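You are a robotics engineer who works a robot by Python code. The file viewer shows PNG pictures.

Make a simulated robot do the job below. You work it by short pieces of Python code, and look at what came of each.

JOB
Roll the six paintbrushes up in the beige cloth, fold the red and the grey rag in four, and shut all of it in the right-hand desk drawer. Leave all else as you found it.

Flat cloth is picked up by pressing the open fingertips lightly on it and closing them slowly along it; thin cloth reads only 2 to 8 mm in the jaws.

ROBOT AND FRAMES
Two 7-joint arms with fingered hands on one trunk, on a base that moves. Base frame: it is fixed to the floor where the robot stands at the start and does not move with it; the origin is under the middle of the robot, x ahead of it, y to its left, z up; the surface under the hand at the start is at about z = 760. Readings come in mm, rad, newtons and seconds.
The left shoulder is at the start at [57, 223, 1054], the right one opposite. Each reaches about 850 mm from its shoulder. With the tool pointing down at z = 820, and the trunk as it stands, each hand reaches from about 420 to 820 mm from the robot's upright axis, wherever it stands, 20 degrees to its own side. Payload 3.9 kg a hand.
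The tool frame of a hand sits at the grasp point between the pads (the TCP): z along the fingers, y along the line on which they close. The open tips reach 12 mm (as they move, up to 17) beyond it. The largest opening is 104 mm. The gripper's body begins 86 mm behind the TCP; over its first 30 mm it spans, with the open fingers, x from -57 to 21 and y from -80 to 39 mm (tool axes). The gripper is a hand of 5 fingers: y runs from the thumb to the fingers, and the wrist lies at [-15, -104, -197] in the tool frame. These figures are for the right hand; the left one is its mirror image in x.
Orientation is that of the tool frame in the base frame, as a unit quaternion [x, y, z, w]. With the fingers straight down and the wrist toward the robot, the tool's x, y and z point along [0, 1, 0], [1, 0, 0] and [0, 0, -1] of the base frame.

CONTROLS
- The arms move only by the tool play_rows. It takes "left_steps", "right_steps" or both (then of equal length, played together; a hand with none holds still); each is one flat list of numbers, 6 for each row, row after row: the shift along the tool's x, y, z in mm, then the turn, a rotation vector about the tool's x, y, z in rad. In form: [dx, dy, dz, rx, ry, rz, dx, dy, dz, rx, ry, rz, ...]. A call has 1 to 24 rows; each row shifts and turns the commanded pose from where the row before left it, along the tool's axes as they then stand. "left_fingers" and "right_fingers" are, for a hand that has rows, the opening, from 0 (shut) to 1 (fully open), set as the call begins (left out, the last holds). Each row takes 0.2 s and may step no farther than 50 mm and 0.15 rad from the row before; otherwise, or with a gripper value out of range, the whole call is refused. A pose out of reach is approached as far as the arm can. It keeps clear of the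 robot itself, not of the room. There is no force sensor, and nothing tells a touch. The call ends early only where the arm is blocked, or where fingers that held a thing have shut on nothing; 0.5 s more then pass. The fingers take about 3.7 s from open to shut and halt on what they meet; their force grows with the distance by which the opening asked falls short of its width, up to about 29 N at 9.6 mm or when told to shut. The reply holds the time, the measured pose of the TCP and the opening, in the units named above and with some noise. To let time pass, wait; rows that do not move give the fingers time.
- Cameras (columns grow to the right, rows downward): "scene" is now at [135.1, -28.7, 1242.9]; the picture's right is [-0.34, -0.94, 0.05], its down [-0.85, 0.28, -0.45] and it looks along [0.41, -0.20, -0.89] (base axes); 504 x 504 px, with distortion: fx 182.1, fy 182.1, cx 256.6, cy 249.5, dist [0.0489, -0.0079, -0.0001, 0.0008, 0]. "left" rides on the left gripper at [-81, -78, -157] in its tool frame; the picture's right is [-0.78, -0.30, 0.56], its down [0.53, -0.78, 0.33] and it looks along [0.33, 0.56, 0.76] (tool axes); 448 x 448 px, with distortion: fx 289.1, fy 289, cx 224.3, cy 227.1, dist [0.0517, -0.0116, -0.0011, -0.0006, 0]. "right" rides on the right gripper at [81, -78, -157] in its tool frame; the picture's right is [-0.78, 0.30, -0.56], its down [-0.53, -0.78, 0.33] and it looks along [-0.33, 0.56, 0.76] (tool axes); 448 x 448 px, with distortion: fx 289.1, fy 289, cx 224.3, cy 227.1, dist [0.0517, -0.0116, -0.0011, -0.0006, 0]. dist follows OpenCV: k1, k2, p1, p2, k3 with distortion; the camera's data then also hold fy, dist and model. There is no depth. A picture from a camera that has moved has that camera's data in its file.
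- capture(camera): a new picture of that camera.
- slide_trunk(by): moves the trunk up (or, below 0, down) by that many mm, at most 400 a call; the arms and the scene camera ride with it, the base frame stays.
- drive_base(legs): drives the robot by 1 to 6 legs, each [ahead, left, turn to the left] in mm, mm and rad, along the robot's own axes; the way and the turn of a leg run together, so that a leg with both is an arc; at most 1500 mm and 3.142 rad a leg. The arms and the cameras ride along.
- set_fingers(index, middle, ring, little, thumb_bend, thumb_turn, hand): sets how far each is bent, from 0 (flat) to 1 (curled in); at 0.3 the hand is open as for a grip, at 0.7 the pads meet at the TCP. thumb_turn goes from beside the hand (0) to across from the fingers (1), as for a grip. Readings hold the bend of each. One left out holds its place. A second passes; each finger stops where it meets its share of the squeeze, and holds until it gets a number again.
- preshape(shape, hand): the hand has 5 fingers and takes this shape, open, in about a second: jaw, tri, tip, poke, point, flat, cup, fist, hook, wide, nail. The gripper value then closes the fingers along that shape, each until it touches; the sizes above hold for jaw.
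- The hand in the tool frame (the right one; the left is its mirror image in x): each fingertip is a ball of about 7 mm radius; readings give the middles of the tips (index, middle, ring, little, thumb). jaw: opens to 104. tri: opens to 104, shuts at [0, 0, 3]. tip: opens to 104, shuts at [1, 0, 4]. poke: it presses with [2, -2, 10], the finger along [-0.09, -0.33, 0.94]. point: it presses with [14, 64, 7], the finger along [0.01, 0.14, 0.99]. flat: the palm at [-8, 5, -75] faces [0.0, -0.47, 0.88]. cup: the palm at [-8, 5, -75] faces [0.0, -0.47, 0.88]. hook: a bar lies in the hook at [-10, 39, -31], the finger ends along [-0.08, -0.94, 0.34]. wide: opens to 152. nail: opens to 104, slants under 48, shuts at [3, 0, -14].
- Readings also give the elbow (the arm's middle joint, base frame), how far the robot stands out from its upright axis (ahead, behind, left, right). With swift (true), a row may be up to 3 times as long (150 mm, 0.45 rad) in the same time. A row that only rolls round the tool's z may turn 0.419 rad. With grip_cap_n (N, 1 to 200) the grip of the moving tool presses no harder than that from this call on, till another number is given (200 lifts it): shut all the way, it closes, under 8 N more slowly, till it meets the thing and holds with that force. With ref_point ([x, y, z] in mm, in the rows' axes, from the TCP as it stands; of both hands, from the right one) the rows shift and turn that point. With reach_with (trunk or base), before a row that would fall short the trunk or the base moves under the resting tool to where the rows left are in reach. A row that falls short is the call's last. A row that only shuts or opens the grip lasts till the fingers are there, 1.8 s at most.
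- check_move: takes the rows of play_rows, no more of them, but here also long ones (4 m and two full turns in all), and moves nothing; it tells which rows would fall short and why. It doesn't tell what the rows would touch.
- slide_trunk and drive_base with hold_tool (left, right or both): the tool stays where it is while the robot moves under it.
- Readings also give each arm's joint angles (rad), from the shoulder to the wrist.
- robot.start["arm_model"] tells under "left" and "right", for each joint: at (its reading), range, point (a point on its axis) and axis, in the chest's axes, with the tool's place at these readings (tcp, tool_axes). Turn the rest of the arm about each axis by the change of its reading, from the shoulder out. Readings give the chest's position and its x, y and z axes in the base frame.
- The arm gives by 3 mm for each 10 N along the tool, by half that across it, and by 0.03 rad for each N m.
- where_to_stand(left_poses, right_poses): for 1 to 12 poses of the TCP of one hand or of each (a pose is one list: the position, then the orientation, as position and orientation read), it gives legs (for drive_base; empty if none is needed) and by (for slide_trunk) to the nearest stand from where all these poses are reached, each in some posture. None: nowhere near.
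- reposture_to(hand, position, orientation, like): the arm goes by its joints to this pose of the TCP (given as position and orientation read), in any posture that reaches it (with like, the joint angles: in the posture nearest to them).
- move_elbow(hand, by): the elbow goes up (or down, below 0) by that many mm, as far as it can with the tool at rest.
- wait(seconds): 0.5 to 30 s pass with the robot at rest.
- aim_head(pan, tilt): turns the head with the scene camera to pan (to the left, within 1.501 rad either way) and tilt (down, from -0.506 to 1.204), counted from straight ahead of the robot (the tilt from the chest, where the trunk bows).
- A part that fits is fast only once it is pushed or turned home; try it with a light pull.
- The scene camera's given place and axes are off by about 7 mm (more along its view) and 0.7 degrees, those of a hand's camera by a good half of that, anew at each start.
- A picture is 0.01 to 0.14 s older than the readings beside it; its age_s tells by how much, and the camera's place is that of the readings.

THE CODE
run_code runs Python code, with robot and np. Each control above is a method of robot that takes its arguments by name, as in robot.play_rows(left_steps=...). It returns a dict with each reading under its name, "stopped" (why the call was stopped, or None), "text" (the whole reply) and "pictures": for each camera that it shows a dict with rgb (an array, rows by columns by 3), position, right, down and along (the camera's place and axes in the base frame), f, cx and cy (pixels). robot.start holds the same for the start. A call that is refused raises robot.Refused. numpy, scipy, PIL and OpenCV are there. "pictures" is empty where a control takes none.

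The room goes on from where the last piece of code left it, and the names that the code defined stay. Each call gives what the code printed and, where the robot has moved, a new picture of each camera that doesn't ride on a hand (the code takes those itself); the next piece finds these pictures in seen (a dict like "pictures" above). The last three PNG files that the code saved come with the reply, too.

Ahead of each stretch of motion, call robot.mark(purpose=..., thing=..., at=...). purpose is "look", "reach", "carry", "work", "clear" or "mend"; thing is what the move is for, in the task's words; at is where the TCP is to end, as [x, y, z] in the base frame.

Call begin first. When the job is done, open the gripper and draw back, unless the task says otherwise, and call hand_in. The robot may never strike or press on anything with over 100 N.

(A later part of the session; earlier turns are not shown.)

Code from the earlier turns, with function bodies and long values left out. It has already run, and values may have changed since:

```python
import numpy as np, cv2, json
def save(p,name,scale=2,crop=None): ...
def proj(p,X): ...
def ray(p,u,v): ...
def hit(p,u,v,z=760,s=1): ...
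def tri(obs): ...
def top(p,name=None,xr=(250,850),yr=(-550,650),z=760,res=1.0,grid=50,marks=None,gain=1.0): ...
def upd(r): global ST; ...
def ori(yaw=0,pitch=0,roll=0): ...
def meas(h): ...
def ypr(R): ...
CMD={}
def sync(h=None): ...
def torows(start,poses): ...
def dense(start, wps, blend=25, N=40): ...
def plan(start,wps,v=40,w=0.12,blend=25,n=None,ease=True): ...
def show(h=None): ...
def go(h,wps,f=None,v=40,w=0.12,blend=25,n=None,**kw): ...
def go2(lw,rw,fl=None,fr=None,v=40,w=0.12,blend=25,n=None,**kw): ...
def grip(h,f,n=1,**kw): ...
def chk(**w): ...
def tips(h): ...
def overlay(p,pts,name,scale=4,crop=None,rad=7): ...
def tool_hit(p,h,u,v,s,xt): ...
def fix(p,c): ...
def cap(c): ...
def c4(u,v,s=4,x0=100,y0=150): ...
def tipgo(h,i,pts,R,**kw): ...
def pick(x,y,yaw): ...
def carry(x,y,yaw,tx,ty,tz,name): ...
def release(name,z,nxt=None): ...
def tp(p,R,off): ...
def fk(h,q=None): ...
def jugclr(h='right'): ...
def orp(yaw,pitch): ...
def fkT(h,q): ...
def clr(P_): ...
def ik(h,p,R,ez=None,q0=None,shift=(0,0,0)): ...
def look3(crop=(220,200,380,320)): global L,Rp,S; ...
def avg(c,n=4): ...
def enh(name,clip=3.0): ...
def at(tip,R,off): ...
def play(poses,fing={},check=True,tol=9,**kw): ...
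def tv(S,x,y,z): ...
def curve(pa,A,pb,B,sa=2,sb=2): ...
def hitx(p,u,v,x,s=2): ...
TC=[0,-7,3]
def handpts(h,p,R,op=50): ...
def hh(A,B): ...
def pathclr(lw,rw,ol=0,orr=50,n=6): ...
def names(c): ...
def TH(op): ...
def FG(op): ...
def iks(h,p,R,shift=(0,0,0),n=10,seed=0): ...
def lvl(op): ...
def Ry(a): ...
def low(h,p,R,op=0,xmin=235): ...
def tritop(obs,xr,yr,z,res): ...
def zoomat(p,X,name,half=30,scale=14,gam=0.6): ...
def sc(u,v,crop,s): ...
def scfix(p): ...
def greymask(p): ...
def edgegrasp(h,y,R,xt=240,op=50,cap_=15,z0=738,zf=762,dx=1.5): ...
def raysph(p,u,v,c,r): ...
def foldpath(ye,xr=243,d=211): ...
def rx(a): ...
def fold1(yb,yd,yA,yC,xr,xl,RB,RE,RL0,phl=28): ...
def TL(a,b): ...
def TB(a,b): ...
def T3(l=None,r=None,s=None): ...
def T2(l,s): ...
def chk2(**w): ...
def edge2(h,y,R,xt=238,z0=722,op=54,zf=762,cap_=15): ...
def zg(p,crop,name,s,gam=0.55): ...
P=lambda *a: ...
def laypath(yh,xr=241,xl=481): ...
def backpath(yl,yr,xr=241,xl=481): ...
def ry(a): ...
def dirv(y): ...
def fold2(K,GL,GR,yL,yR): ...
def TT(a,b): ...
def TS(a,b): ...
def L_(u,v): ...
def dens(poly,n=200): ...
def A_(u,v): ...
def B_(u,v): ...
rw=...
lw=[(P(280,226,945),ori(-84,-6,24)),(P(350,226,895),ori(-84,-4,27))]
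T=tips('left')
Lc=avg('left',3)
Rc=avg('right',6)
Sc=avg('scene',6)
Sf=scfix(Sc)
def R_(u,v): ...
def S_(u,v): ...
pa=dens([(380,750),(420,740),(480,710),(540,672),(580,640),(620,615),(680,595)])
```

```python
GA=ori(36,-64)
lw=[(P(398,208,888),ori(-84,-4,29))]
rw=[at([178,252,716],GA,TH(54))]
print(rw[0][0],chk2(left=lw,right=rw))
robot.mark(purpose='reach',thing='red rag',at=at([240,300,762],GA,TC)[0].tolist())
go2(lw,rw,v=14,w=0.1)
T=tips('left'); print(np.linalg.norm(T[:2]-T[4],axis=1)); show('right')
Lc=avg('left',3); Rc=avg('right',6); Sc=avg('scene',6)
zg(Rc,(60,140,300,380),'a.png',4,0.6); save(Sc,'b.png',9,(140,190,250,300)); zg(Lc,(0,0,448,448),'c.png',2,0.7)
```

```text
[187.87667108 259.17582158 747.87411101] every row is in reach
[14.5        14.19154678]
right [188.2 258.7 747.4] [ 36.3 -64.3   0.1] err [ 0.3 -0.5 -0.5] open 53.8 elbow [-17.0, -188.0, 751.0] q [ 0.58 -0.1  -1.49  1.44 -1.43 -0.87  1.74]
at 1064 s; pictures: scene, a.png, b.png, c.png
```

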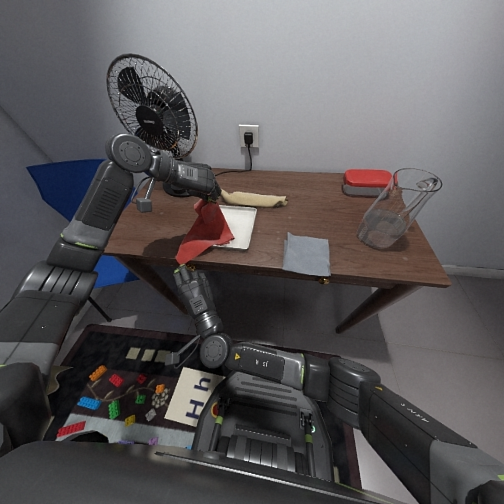

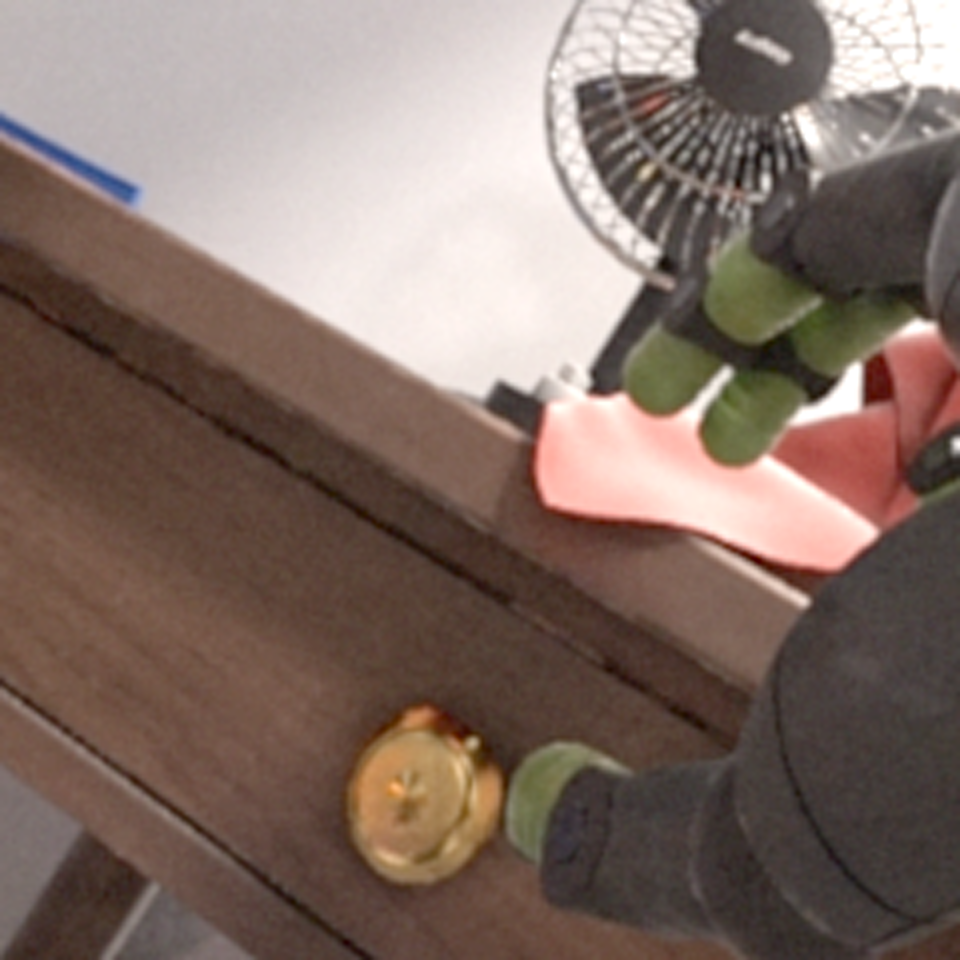

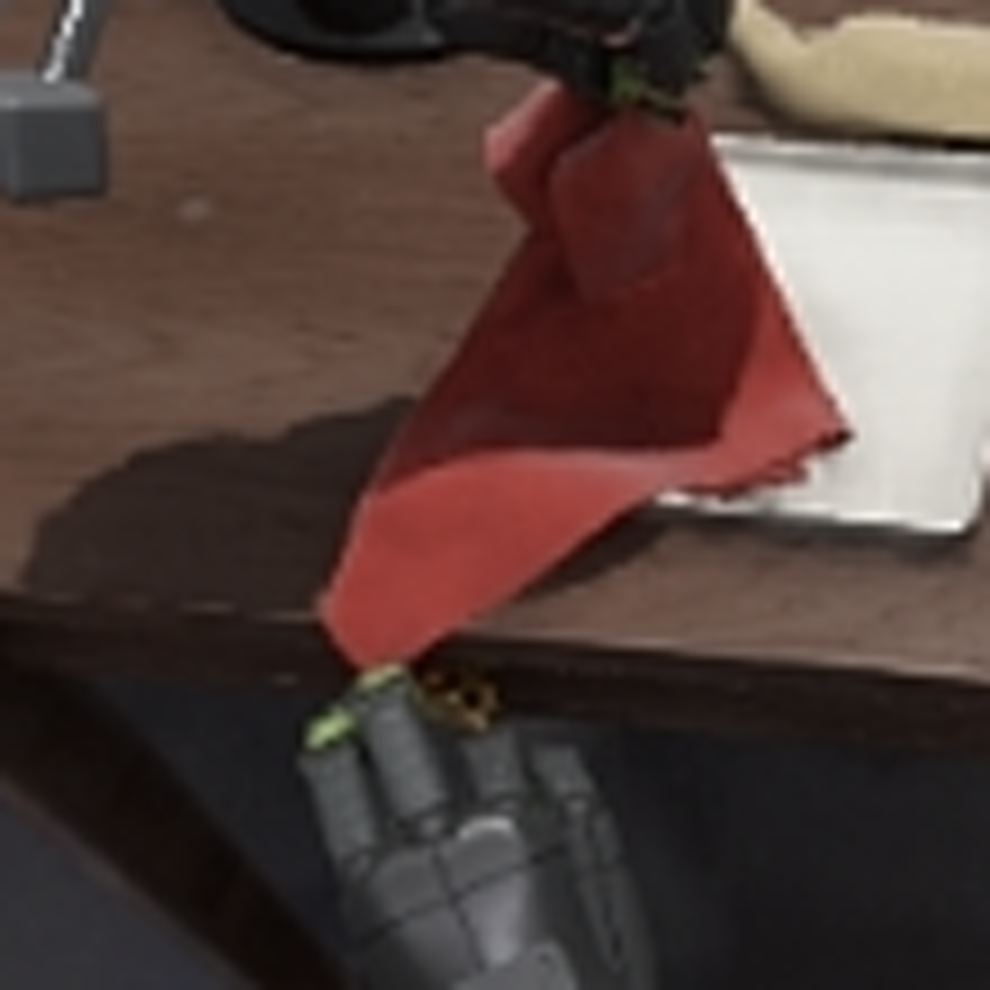

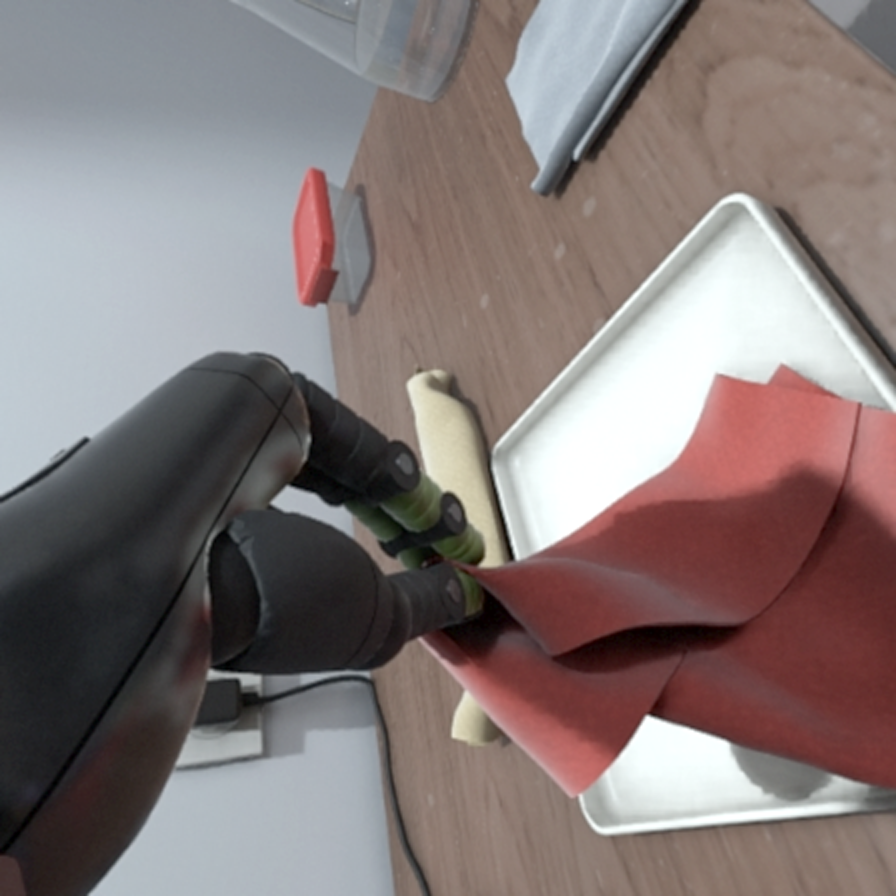

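```python
Sf=scfix(Sc)
def R_(u,v): return (Rc,*sc(u,v,(60,140),4),1)
def S_(u,v): return (Sf,*sc(u,v,(140,190),9),1)
for n,ob in dict(A=[R_(543,508),S_(362,675)],side=[R_(543,405),S_(318,605)],knob=[R_(403,795),S_(460,700)]).items():
    X,e=tri(ob); print(n,X.round(),np.round(e,1),np.linalg.norm(X-meas('left')[0]).round())
pa=dens([(365,675),(410,665),(460,632),(520,590),(580,545),(650,497)])
for b in [(580,517),(640,522),(690,532),(740,552),(800,568)]:
    res=[tri([R_(*b),S_(*a)]) for a in pa]; i=np.argmin([sum(r[1]) for r in res]); print(b,pa[i].round(),res[i][0].round(),np.round(res[i][1],1))
T=tips('right'); print(T)
overlay(Sf,list(T[[0,1]])+[P(252,y,760) for y in (200,250,350,400)],'b.png',14,(160,240,220,290),rad=7)
overlay(Rc,[P(252,y,z) for y in (260,280,300,320,340,360) for z in (760,738)],'a.png',9,(165,215,285,315),rad=1)
```

```text
A [225. 293. 750.] [0.8 0.8] 238.0
side [240. 309. 769.] [1.4 1.4] 223.0
knob [256. 293. 682.] [3.9 3.9] 266.0
(580, 517) [375. 673.] [225. 286. 752.] [0.1 0.1]
(640, 522) [402. 667.] [226. 275. 758.] [0.1 0.1]
(690, 532) [427. 654.] [230. 266. 761.] [0. 0.]
(740, 552) [460. 632.] [239. 257. 763.] [0. 0.]
(800, 568) [497. 606.] [249. 246. 767.] [0.1 0.1]
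[[198.4 276.  776.5]
 [207.5 262.  775.9]
 [160.9 208.1 765.7]
 [162.4 194.5 767. ]
 [178.  251.  714.1]]
at 1064 s; pictures: b.png, a.png
```

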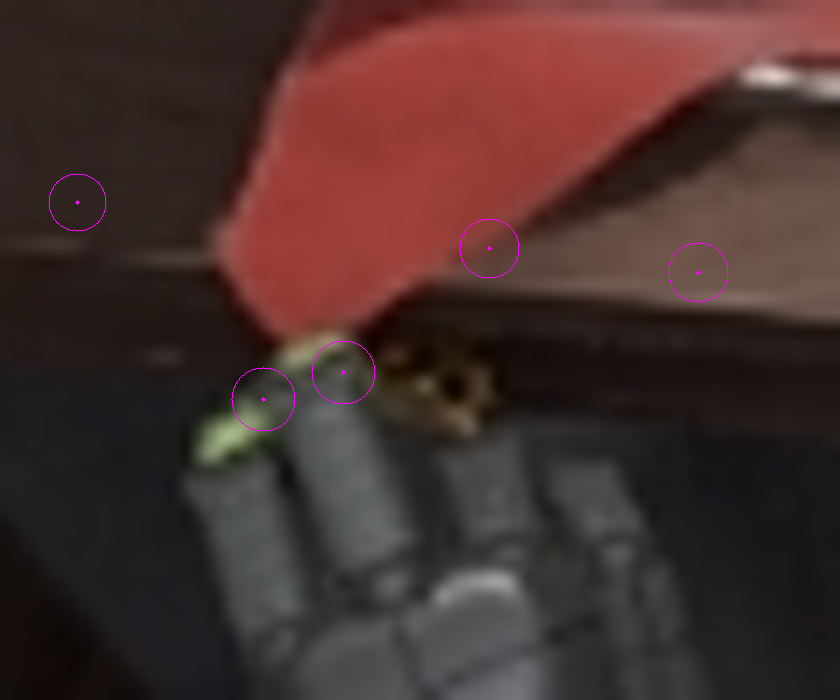

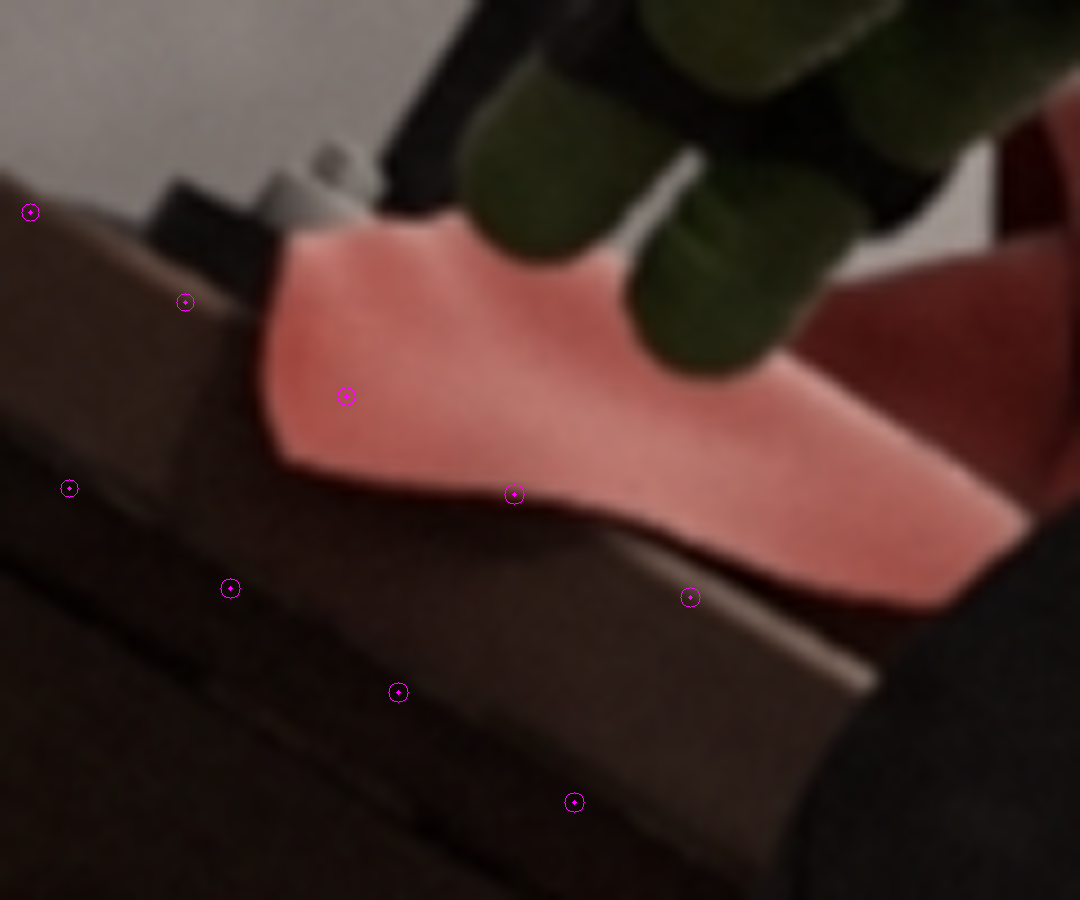

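```python
robot.mark(purpose='reach',thing='red rag',at=at([241,292,763],GA,TC)[0].tolist())
go('right',[at([212,274,726],GA,TH(54)),at([240,292,730],GA,TH(54)),at([240.5,292,752],GA,TH(54))],v=[16,12,8],blend=6)
R0_=avg('right',3); zg(R0_,(130,180,310,380),'a.png',5,0.6)
print(tips('right'))
S=avg('scene',4); save(S,'b.png',12,(150,220,230,300))
```

```text
[[260.1 315.2 812.6]
 [269.2 301.2 812. ]
 [222.6 247.3 801.8]
 [224.1 233.7 803.1]
 [239.7 290.2 750.2]]
at 1067 s; pictures: scene, a.png, b.png
```

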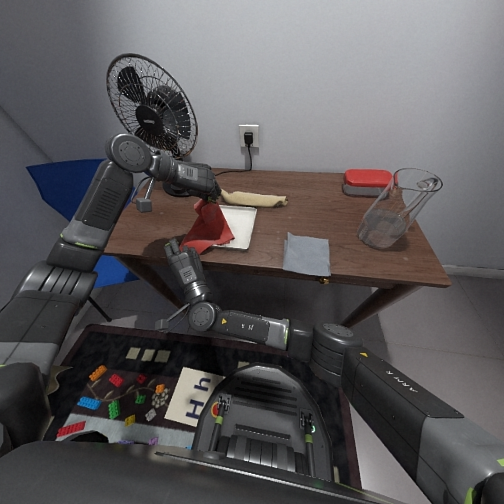

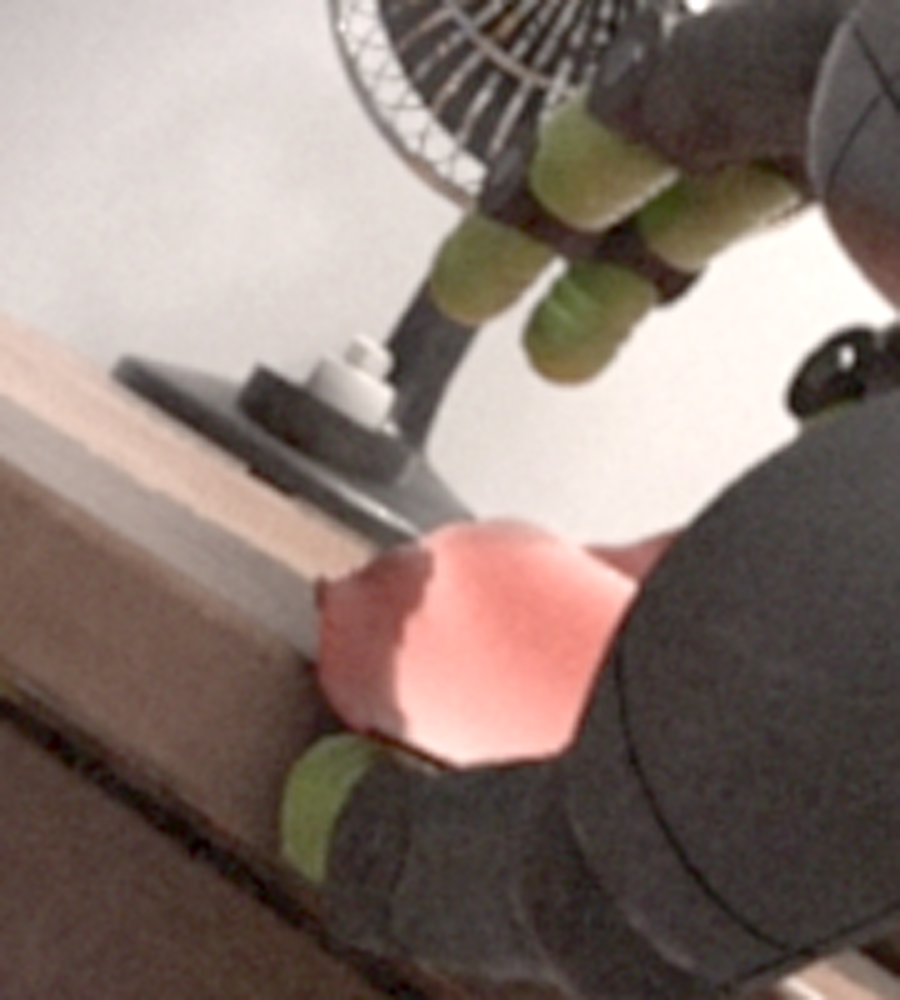

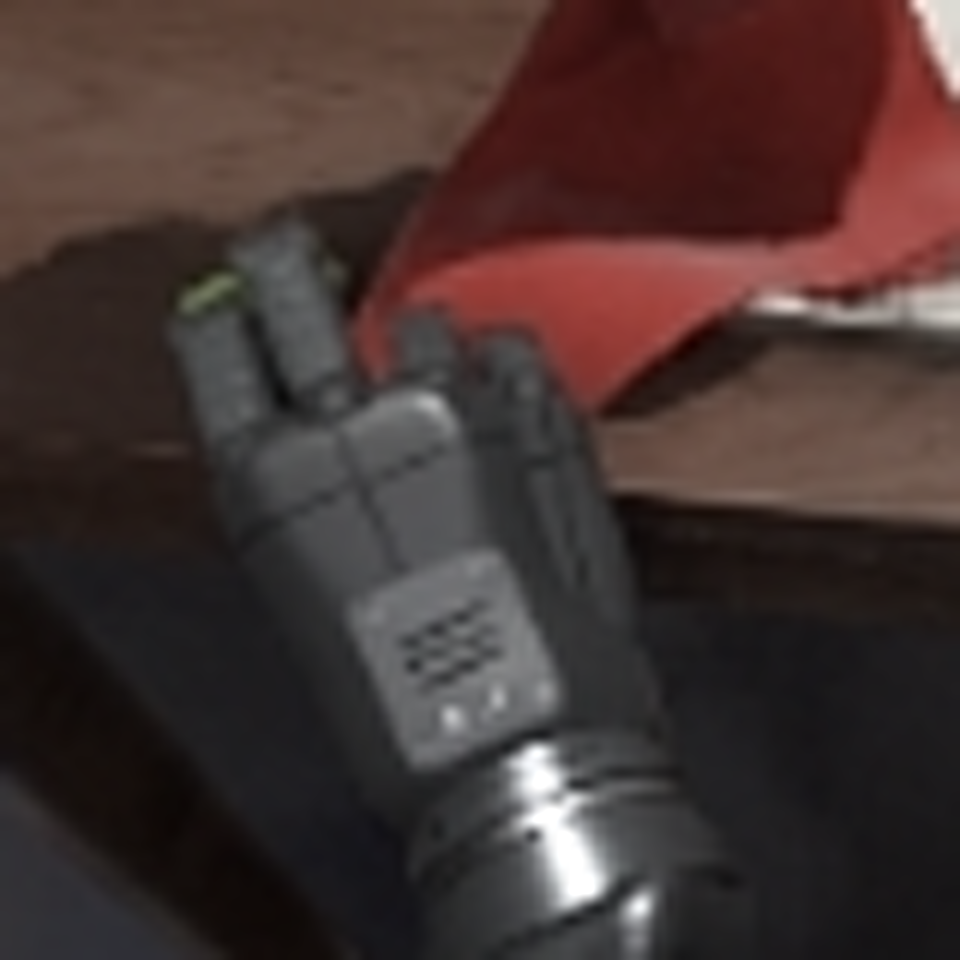

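```python
p0=CMD['right'][0]; p1=at([242,294,763],GA,TC)[0]; n=8
play({'right':[(p0+(p1-p0)*min(1,(i+1)/n),GA) for i in range(n+3)]},{'right':0},grip_cap_n=15)
T=tips('right'); show('right'); print(T, np.linalg.norm(T[:2]-T[4],axis=1))
Rc=avg('right',4); zg(Rc,(130,180,310,380),'a.png',5,0.6)
S=avg('scene',4); save(S,'b.png',9,(140,190,250,300))
L=avg('left',3); zg(L,(0,0,448,448),'c.png',2,0.7)
```

```text
right [240.3 293.4 770.6] [ 36.3 -64.2   0.1] err [-2.  -0.8 -0. ] open 0.0 elbow [33.0, -152.0, 789.0] q [ 0.78 -0.21 -1.53  1.27 -1.26 -0.89  1.8 ]
[[239.4 304.  771.3]
 [249.4 291.  770. ]
 [213.1 242.8 789.1]
 [214.6 229.2 790.4]
 [238.8 293.5 757.3]] [17.51028269 16.73021219]
at 1070 s; pictures: scene, a.png, b.png, c.png
```

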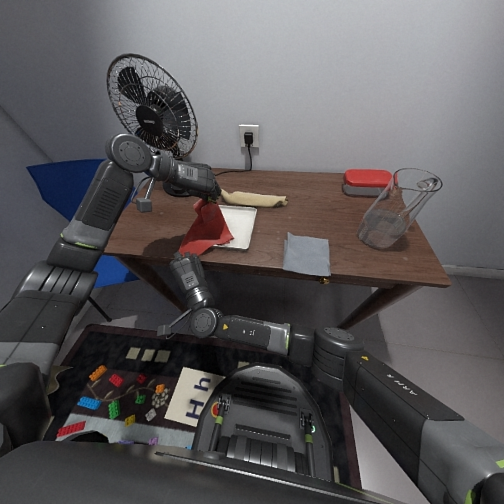

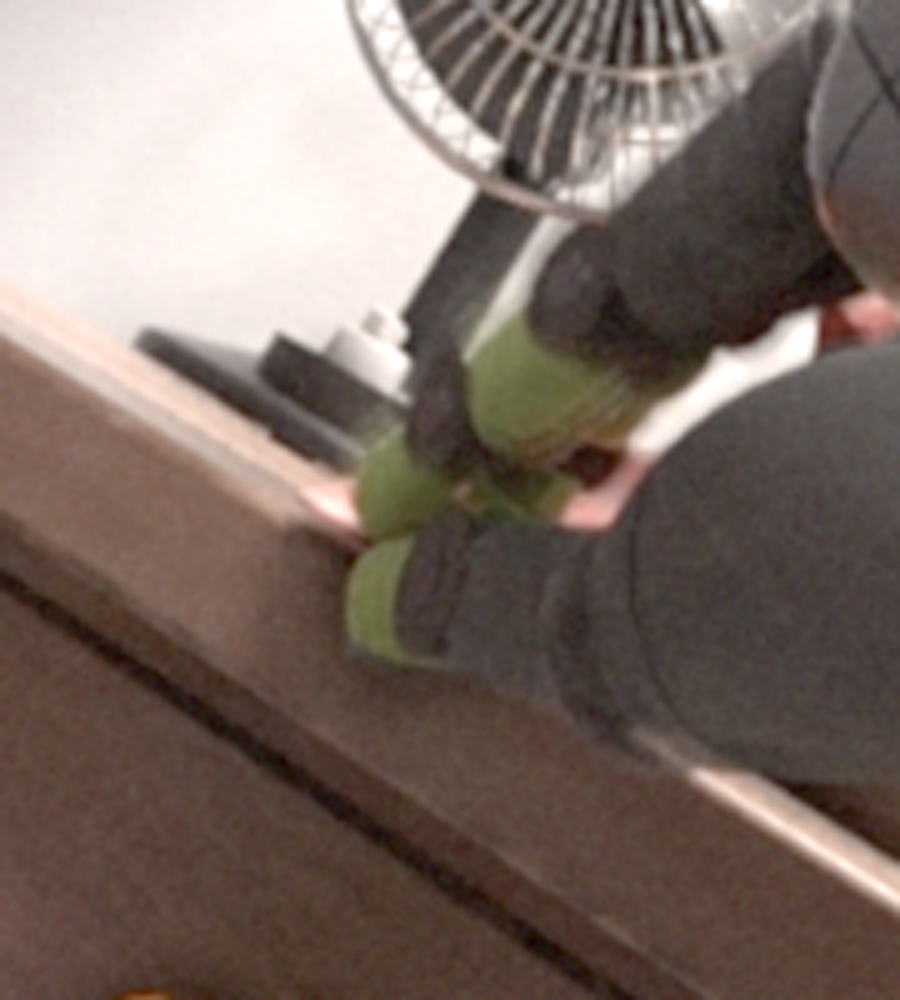

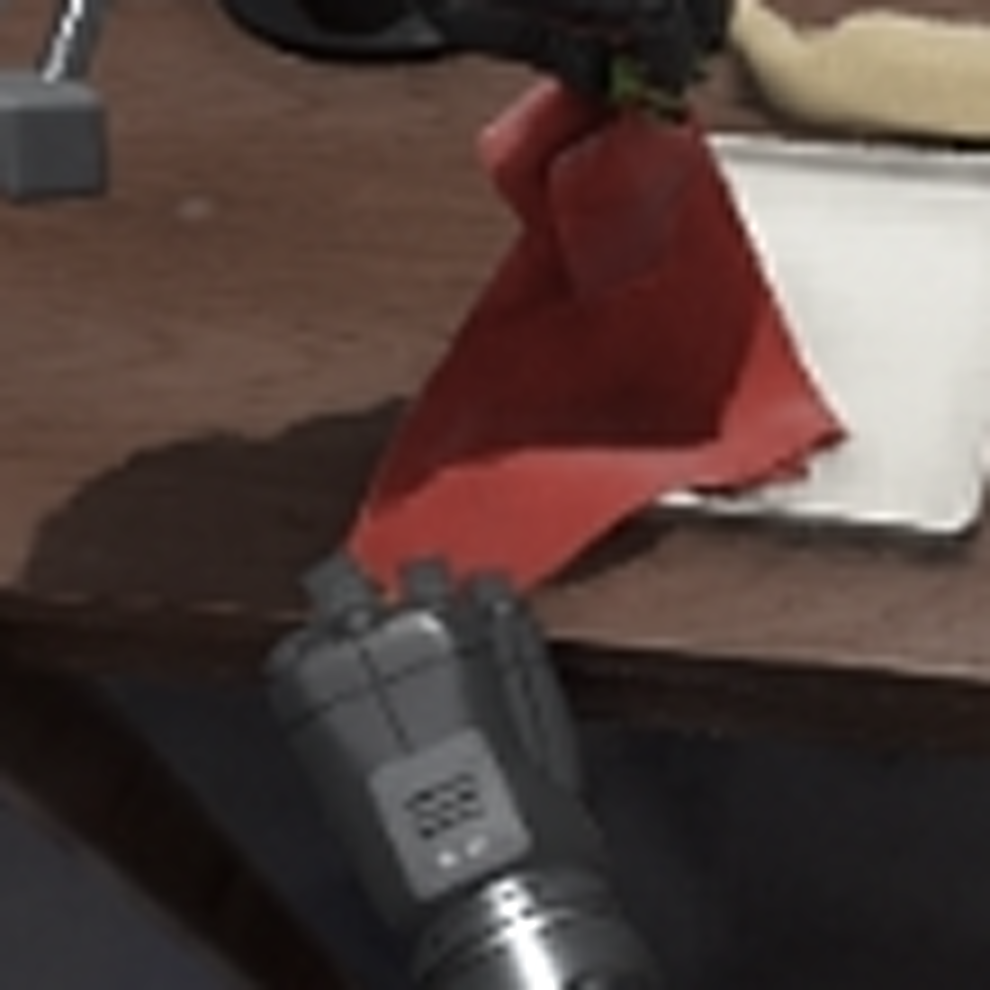

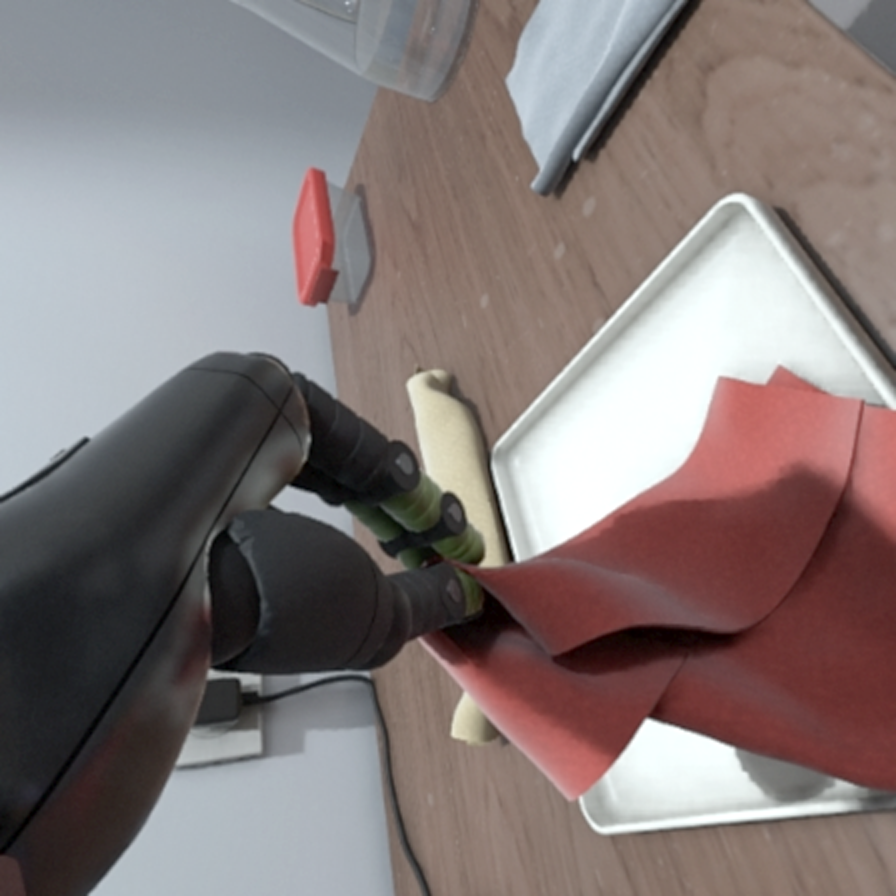

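```python
lw=[(P(392,230,935),ori(-76,-6,25)),(P(345,310,975),ori(-56,-10,16)),(P(280,375,990),ori(-36,-16,8)),(P(235,395,990),ori(-24,-20,0))]
rw=[(P(215,275,830),ori(37,-62)),(P(180,215,910),ori(40,-56)),(P(180,175,960),ori(43,-50)),(P(195,168,975),ori(45,-46))]
print(chk2(left=lw,right=rw), pathclr(lw,rw,0,0))
robot.mark(purpose='work',thing='red rag',at=[195,168,975])
go2(lw,rw,v=20,w=0.1)
robot.wait(seconds=0.5)
show()
for h in ('left','right'):
    T=tips(h); print(np.linalg.norm(T[:2]-T[4],axis=1))
look3((70,150,230,310))
```

```text
every row is in reach [119, 119, 119, 119, 120, 116, 116, 118, 124, 132, 136, 143, 151, 162, 174, 179, 184, 190, 195, 198]
left [235.6 395.2 991.5] [-24.1 -19.8  -0.1] err [0.6 0.2 1.5] open 0.0 elbow [-107.0, 500.0, 909.0] q [ 0.35  1.08  0.58  2.02  1.5  -1.46 -0.12]
right [195.3 166.6 974.8] [ 45.1 -46.3  -0. ] err [ 0.3 -1.4 -0.2] open 0.0 elbow [135.0, -249.0, 882.0] q [ 1.19  0.08 -1.23  2.22  0.   -1.3   0.96]
[13.86001443 14.23657262]
[12.24826518 11.7919464 ]
at 1075 s; pictures: scene, a.png, b.png, c.png
```

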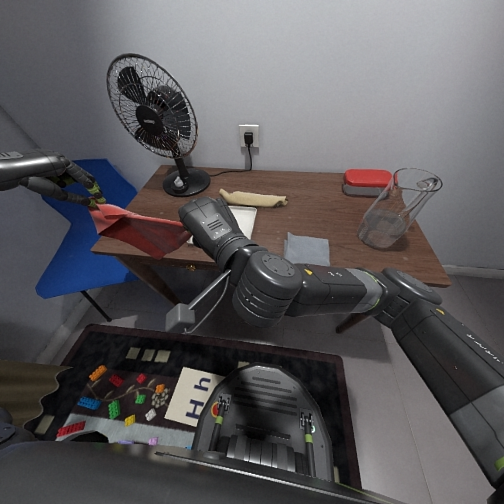

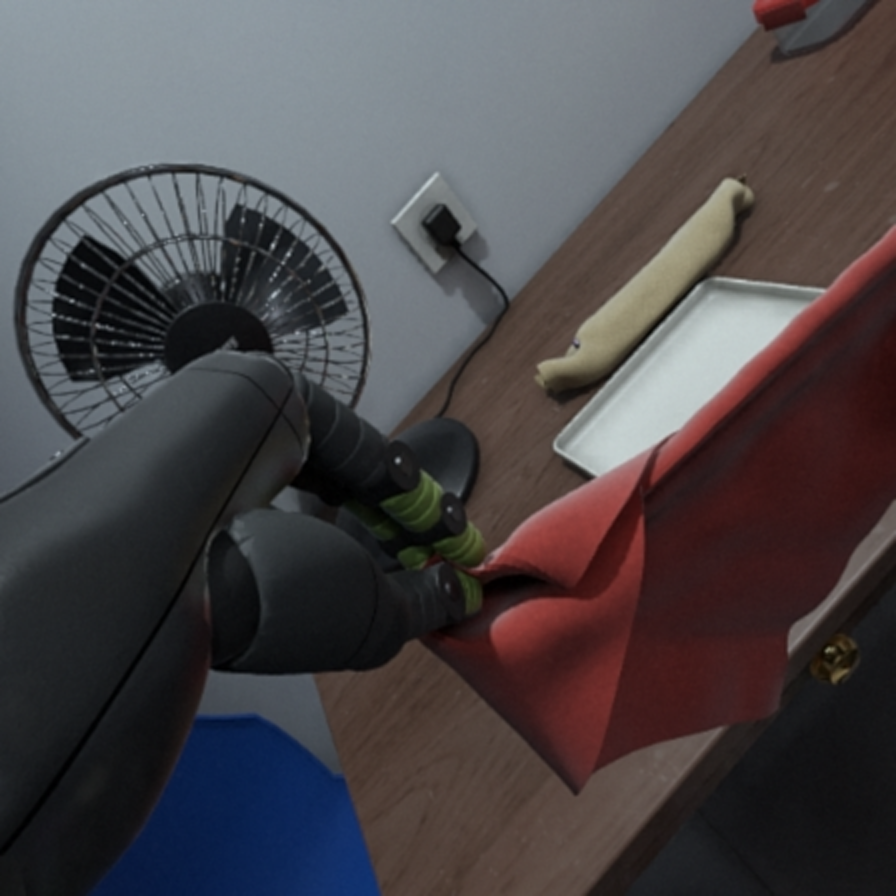

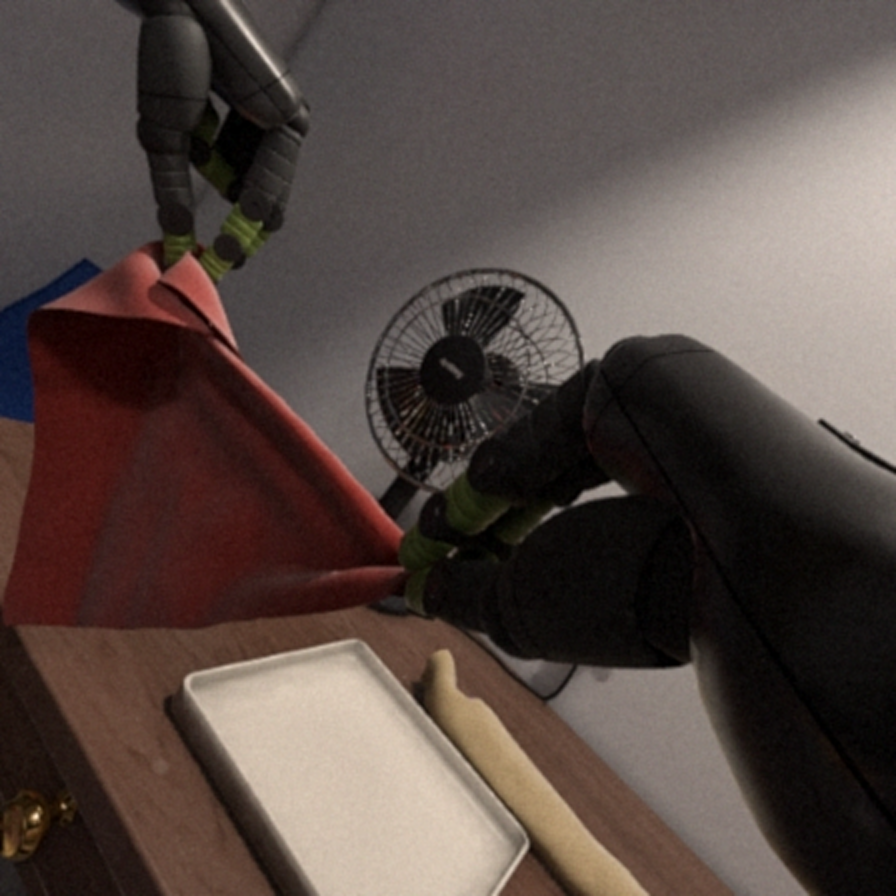

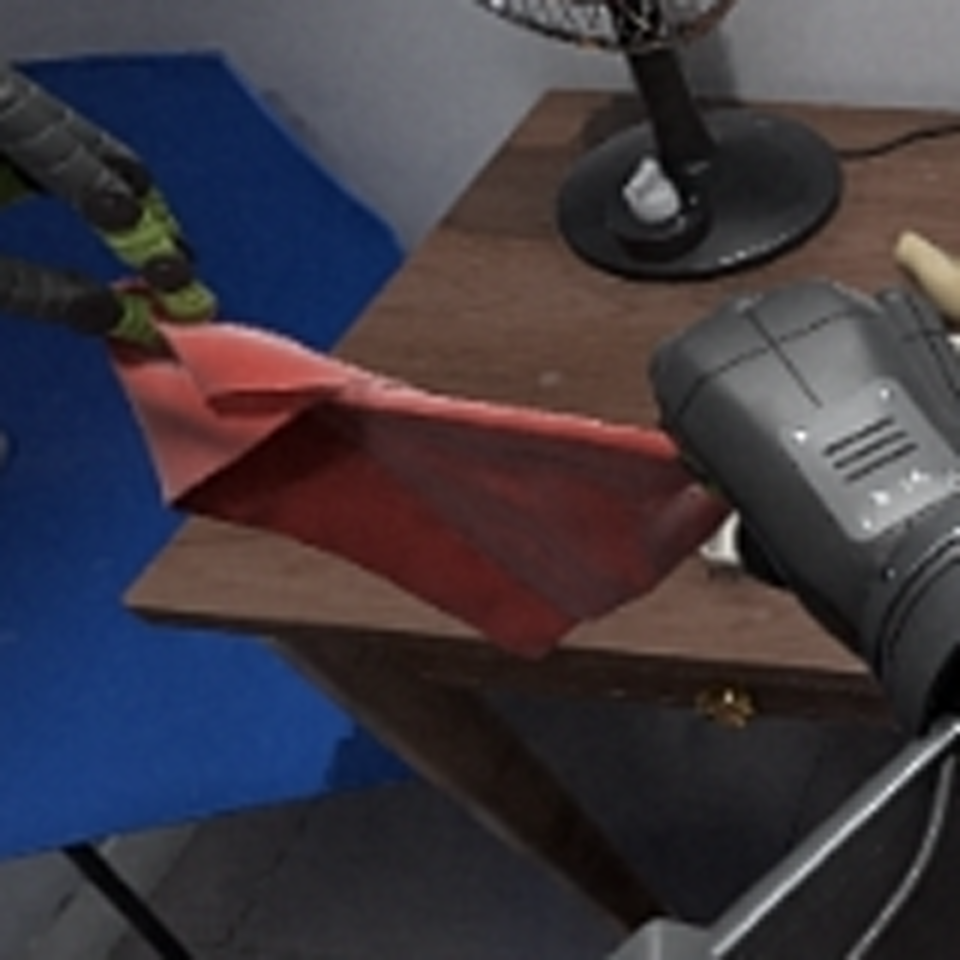

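```python
Ld=avg('left',4); Rd=avg('right',5); Sd=avg('scene',6); Sf=scfix(Sd)
zg(Ld,(280,250,448,410),'a.png',6,0.6); zg(Rd,(0,200,215,340),'b.png',5,0.55); zg(Sd,(120,210,200,270),'c.png',12,0.6)
X,e=tri([(Ld,775,715,2),(Rd,5,622,2),(Sf,*sc(540,658,(70,150),6),1)]); print(X,e)
X,e=tri([(Ld,775,715,2),(Rd,5,622,2)]); print(X,e,[np.linalg.norm(X-meas(h)[0]) for h in ('left','right')])
X,e=tri([(Ld,578,793,2),(Rd,28,315,2)]); print(X,e)
```

```text
[224.32399546 351.29722522 776.63482555] [4.470308384212772, 4.105574721809487, 5.027081933722565]
[224.10036222 352.19465015 780.89774154] [3.1737228538855082, 3.1737228538854425] [np.float64(215.2556922671403), np.float64(269.94984879689036)]
[190.07083105 418.9436913  923.84125635] [3.062217491087907, 3.0622174910879525]
at 1075 s; pictures: a.png, b.png, c.png
```

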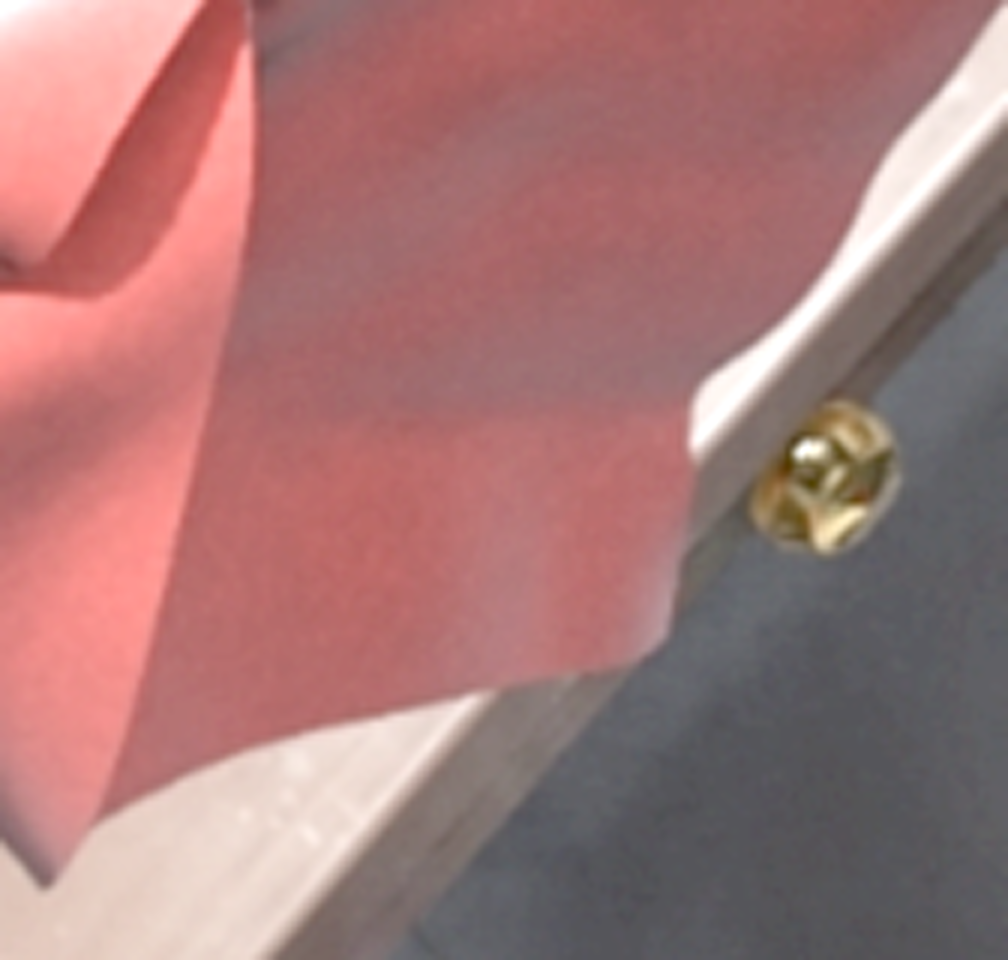

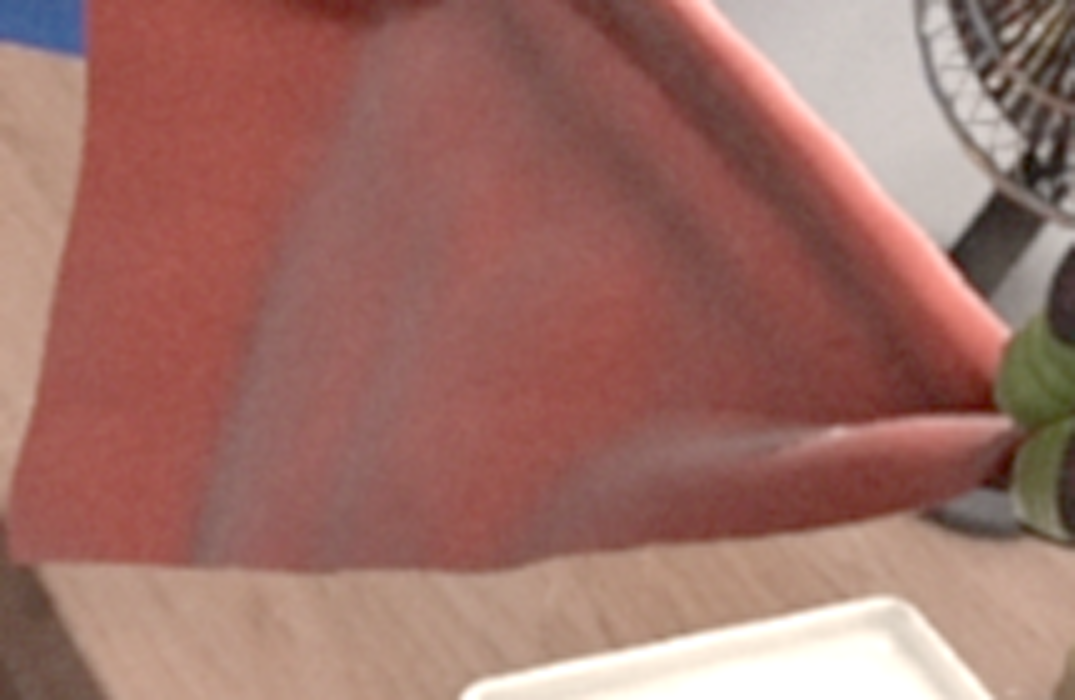

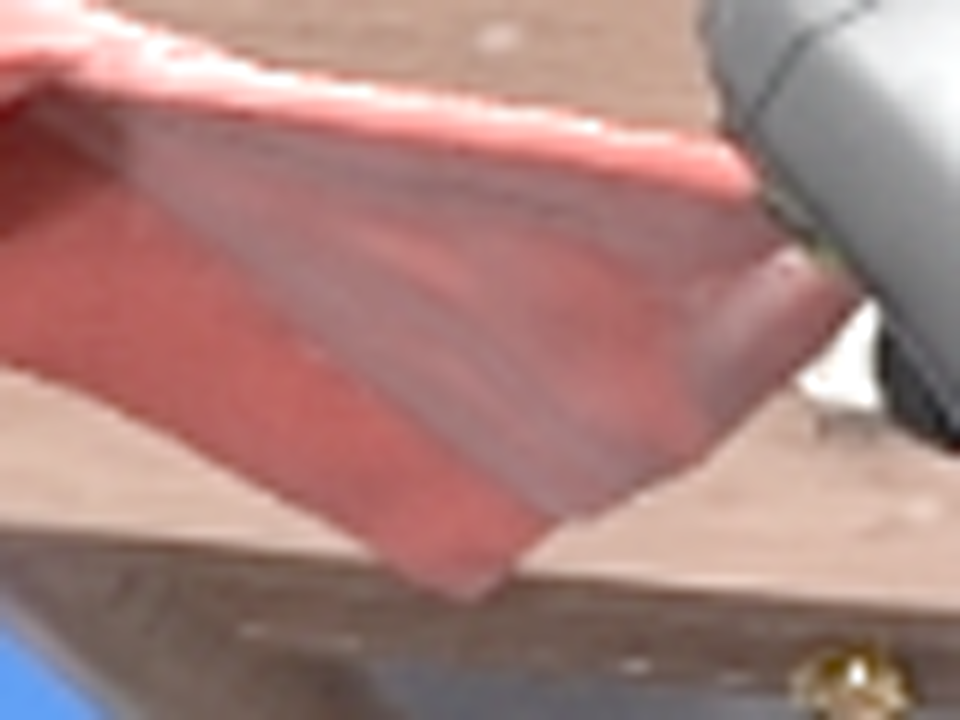

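```python
lw=[(P(228,405,935),ori(-24,-20,0)),(P(290,398,912),ori(-26,-16,4)),(P(352,376,872),ori(-32,-10,8))]
rw=[(P(190,185,930),ori(50,-46)),(P(222,184,905),ori(56,-46)),(P(258,176,875),ori(62,-46))]
print(chk2(left=lw,right=rw), pathclr(lw,rw,0,0))
robot.mark(purpose='work',thing='red rag',at=[385,355,838])
go2(lw,rw,v=18,w=0.1)
show()
for h in ('left','right'):
    T=tips(h); print(np.linalg.norm(T[:2]-T[4],axis=1))
Ld=avg('left',4); Rd=avg('right',5); Sd=avg('scene',6); Sf=scfix(Sd)
zg(Ld,(0,0,448,448),'a.png',2,0.7); zg(Rd,(0,140,260,400),'b.png',4,0.6); save(Sd,'c.png',9,(110,190,220,300))
```

```text
every row is in reach [196, 195, 193, 191, 190, 190, 186, 181, 176, 172, 167, 162, 157, 153, 148]
left [353.  375.5 873.7] [-32.1  -9.8   8. ] err [ 1.  -0.5  1.7] open 0.0 elbow [-32.0, 473.0, 897.0] q [ 0.73  0.96 -0.1   1.72  1.22 -1.31 -0.36]
right [258.  175.4 875.6] [ 61.8 -46.1   0.3] err [ 0.  -0.6  0.6] open 0.0 elbow [125.0, -319.0, 884.0] q [ 1.19  0.3  -1.35  1.89  0.15 -0.51  0.91]
[13.83654581 14.19506957]
[12.20655562 11.73456433]
at 1078 s; pictures: scene, a.png, b.png, c.png
```

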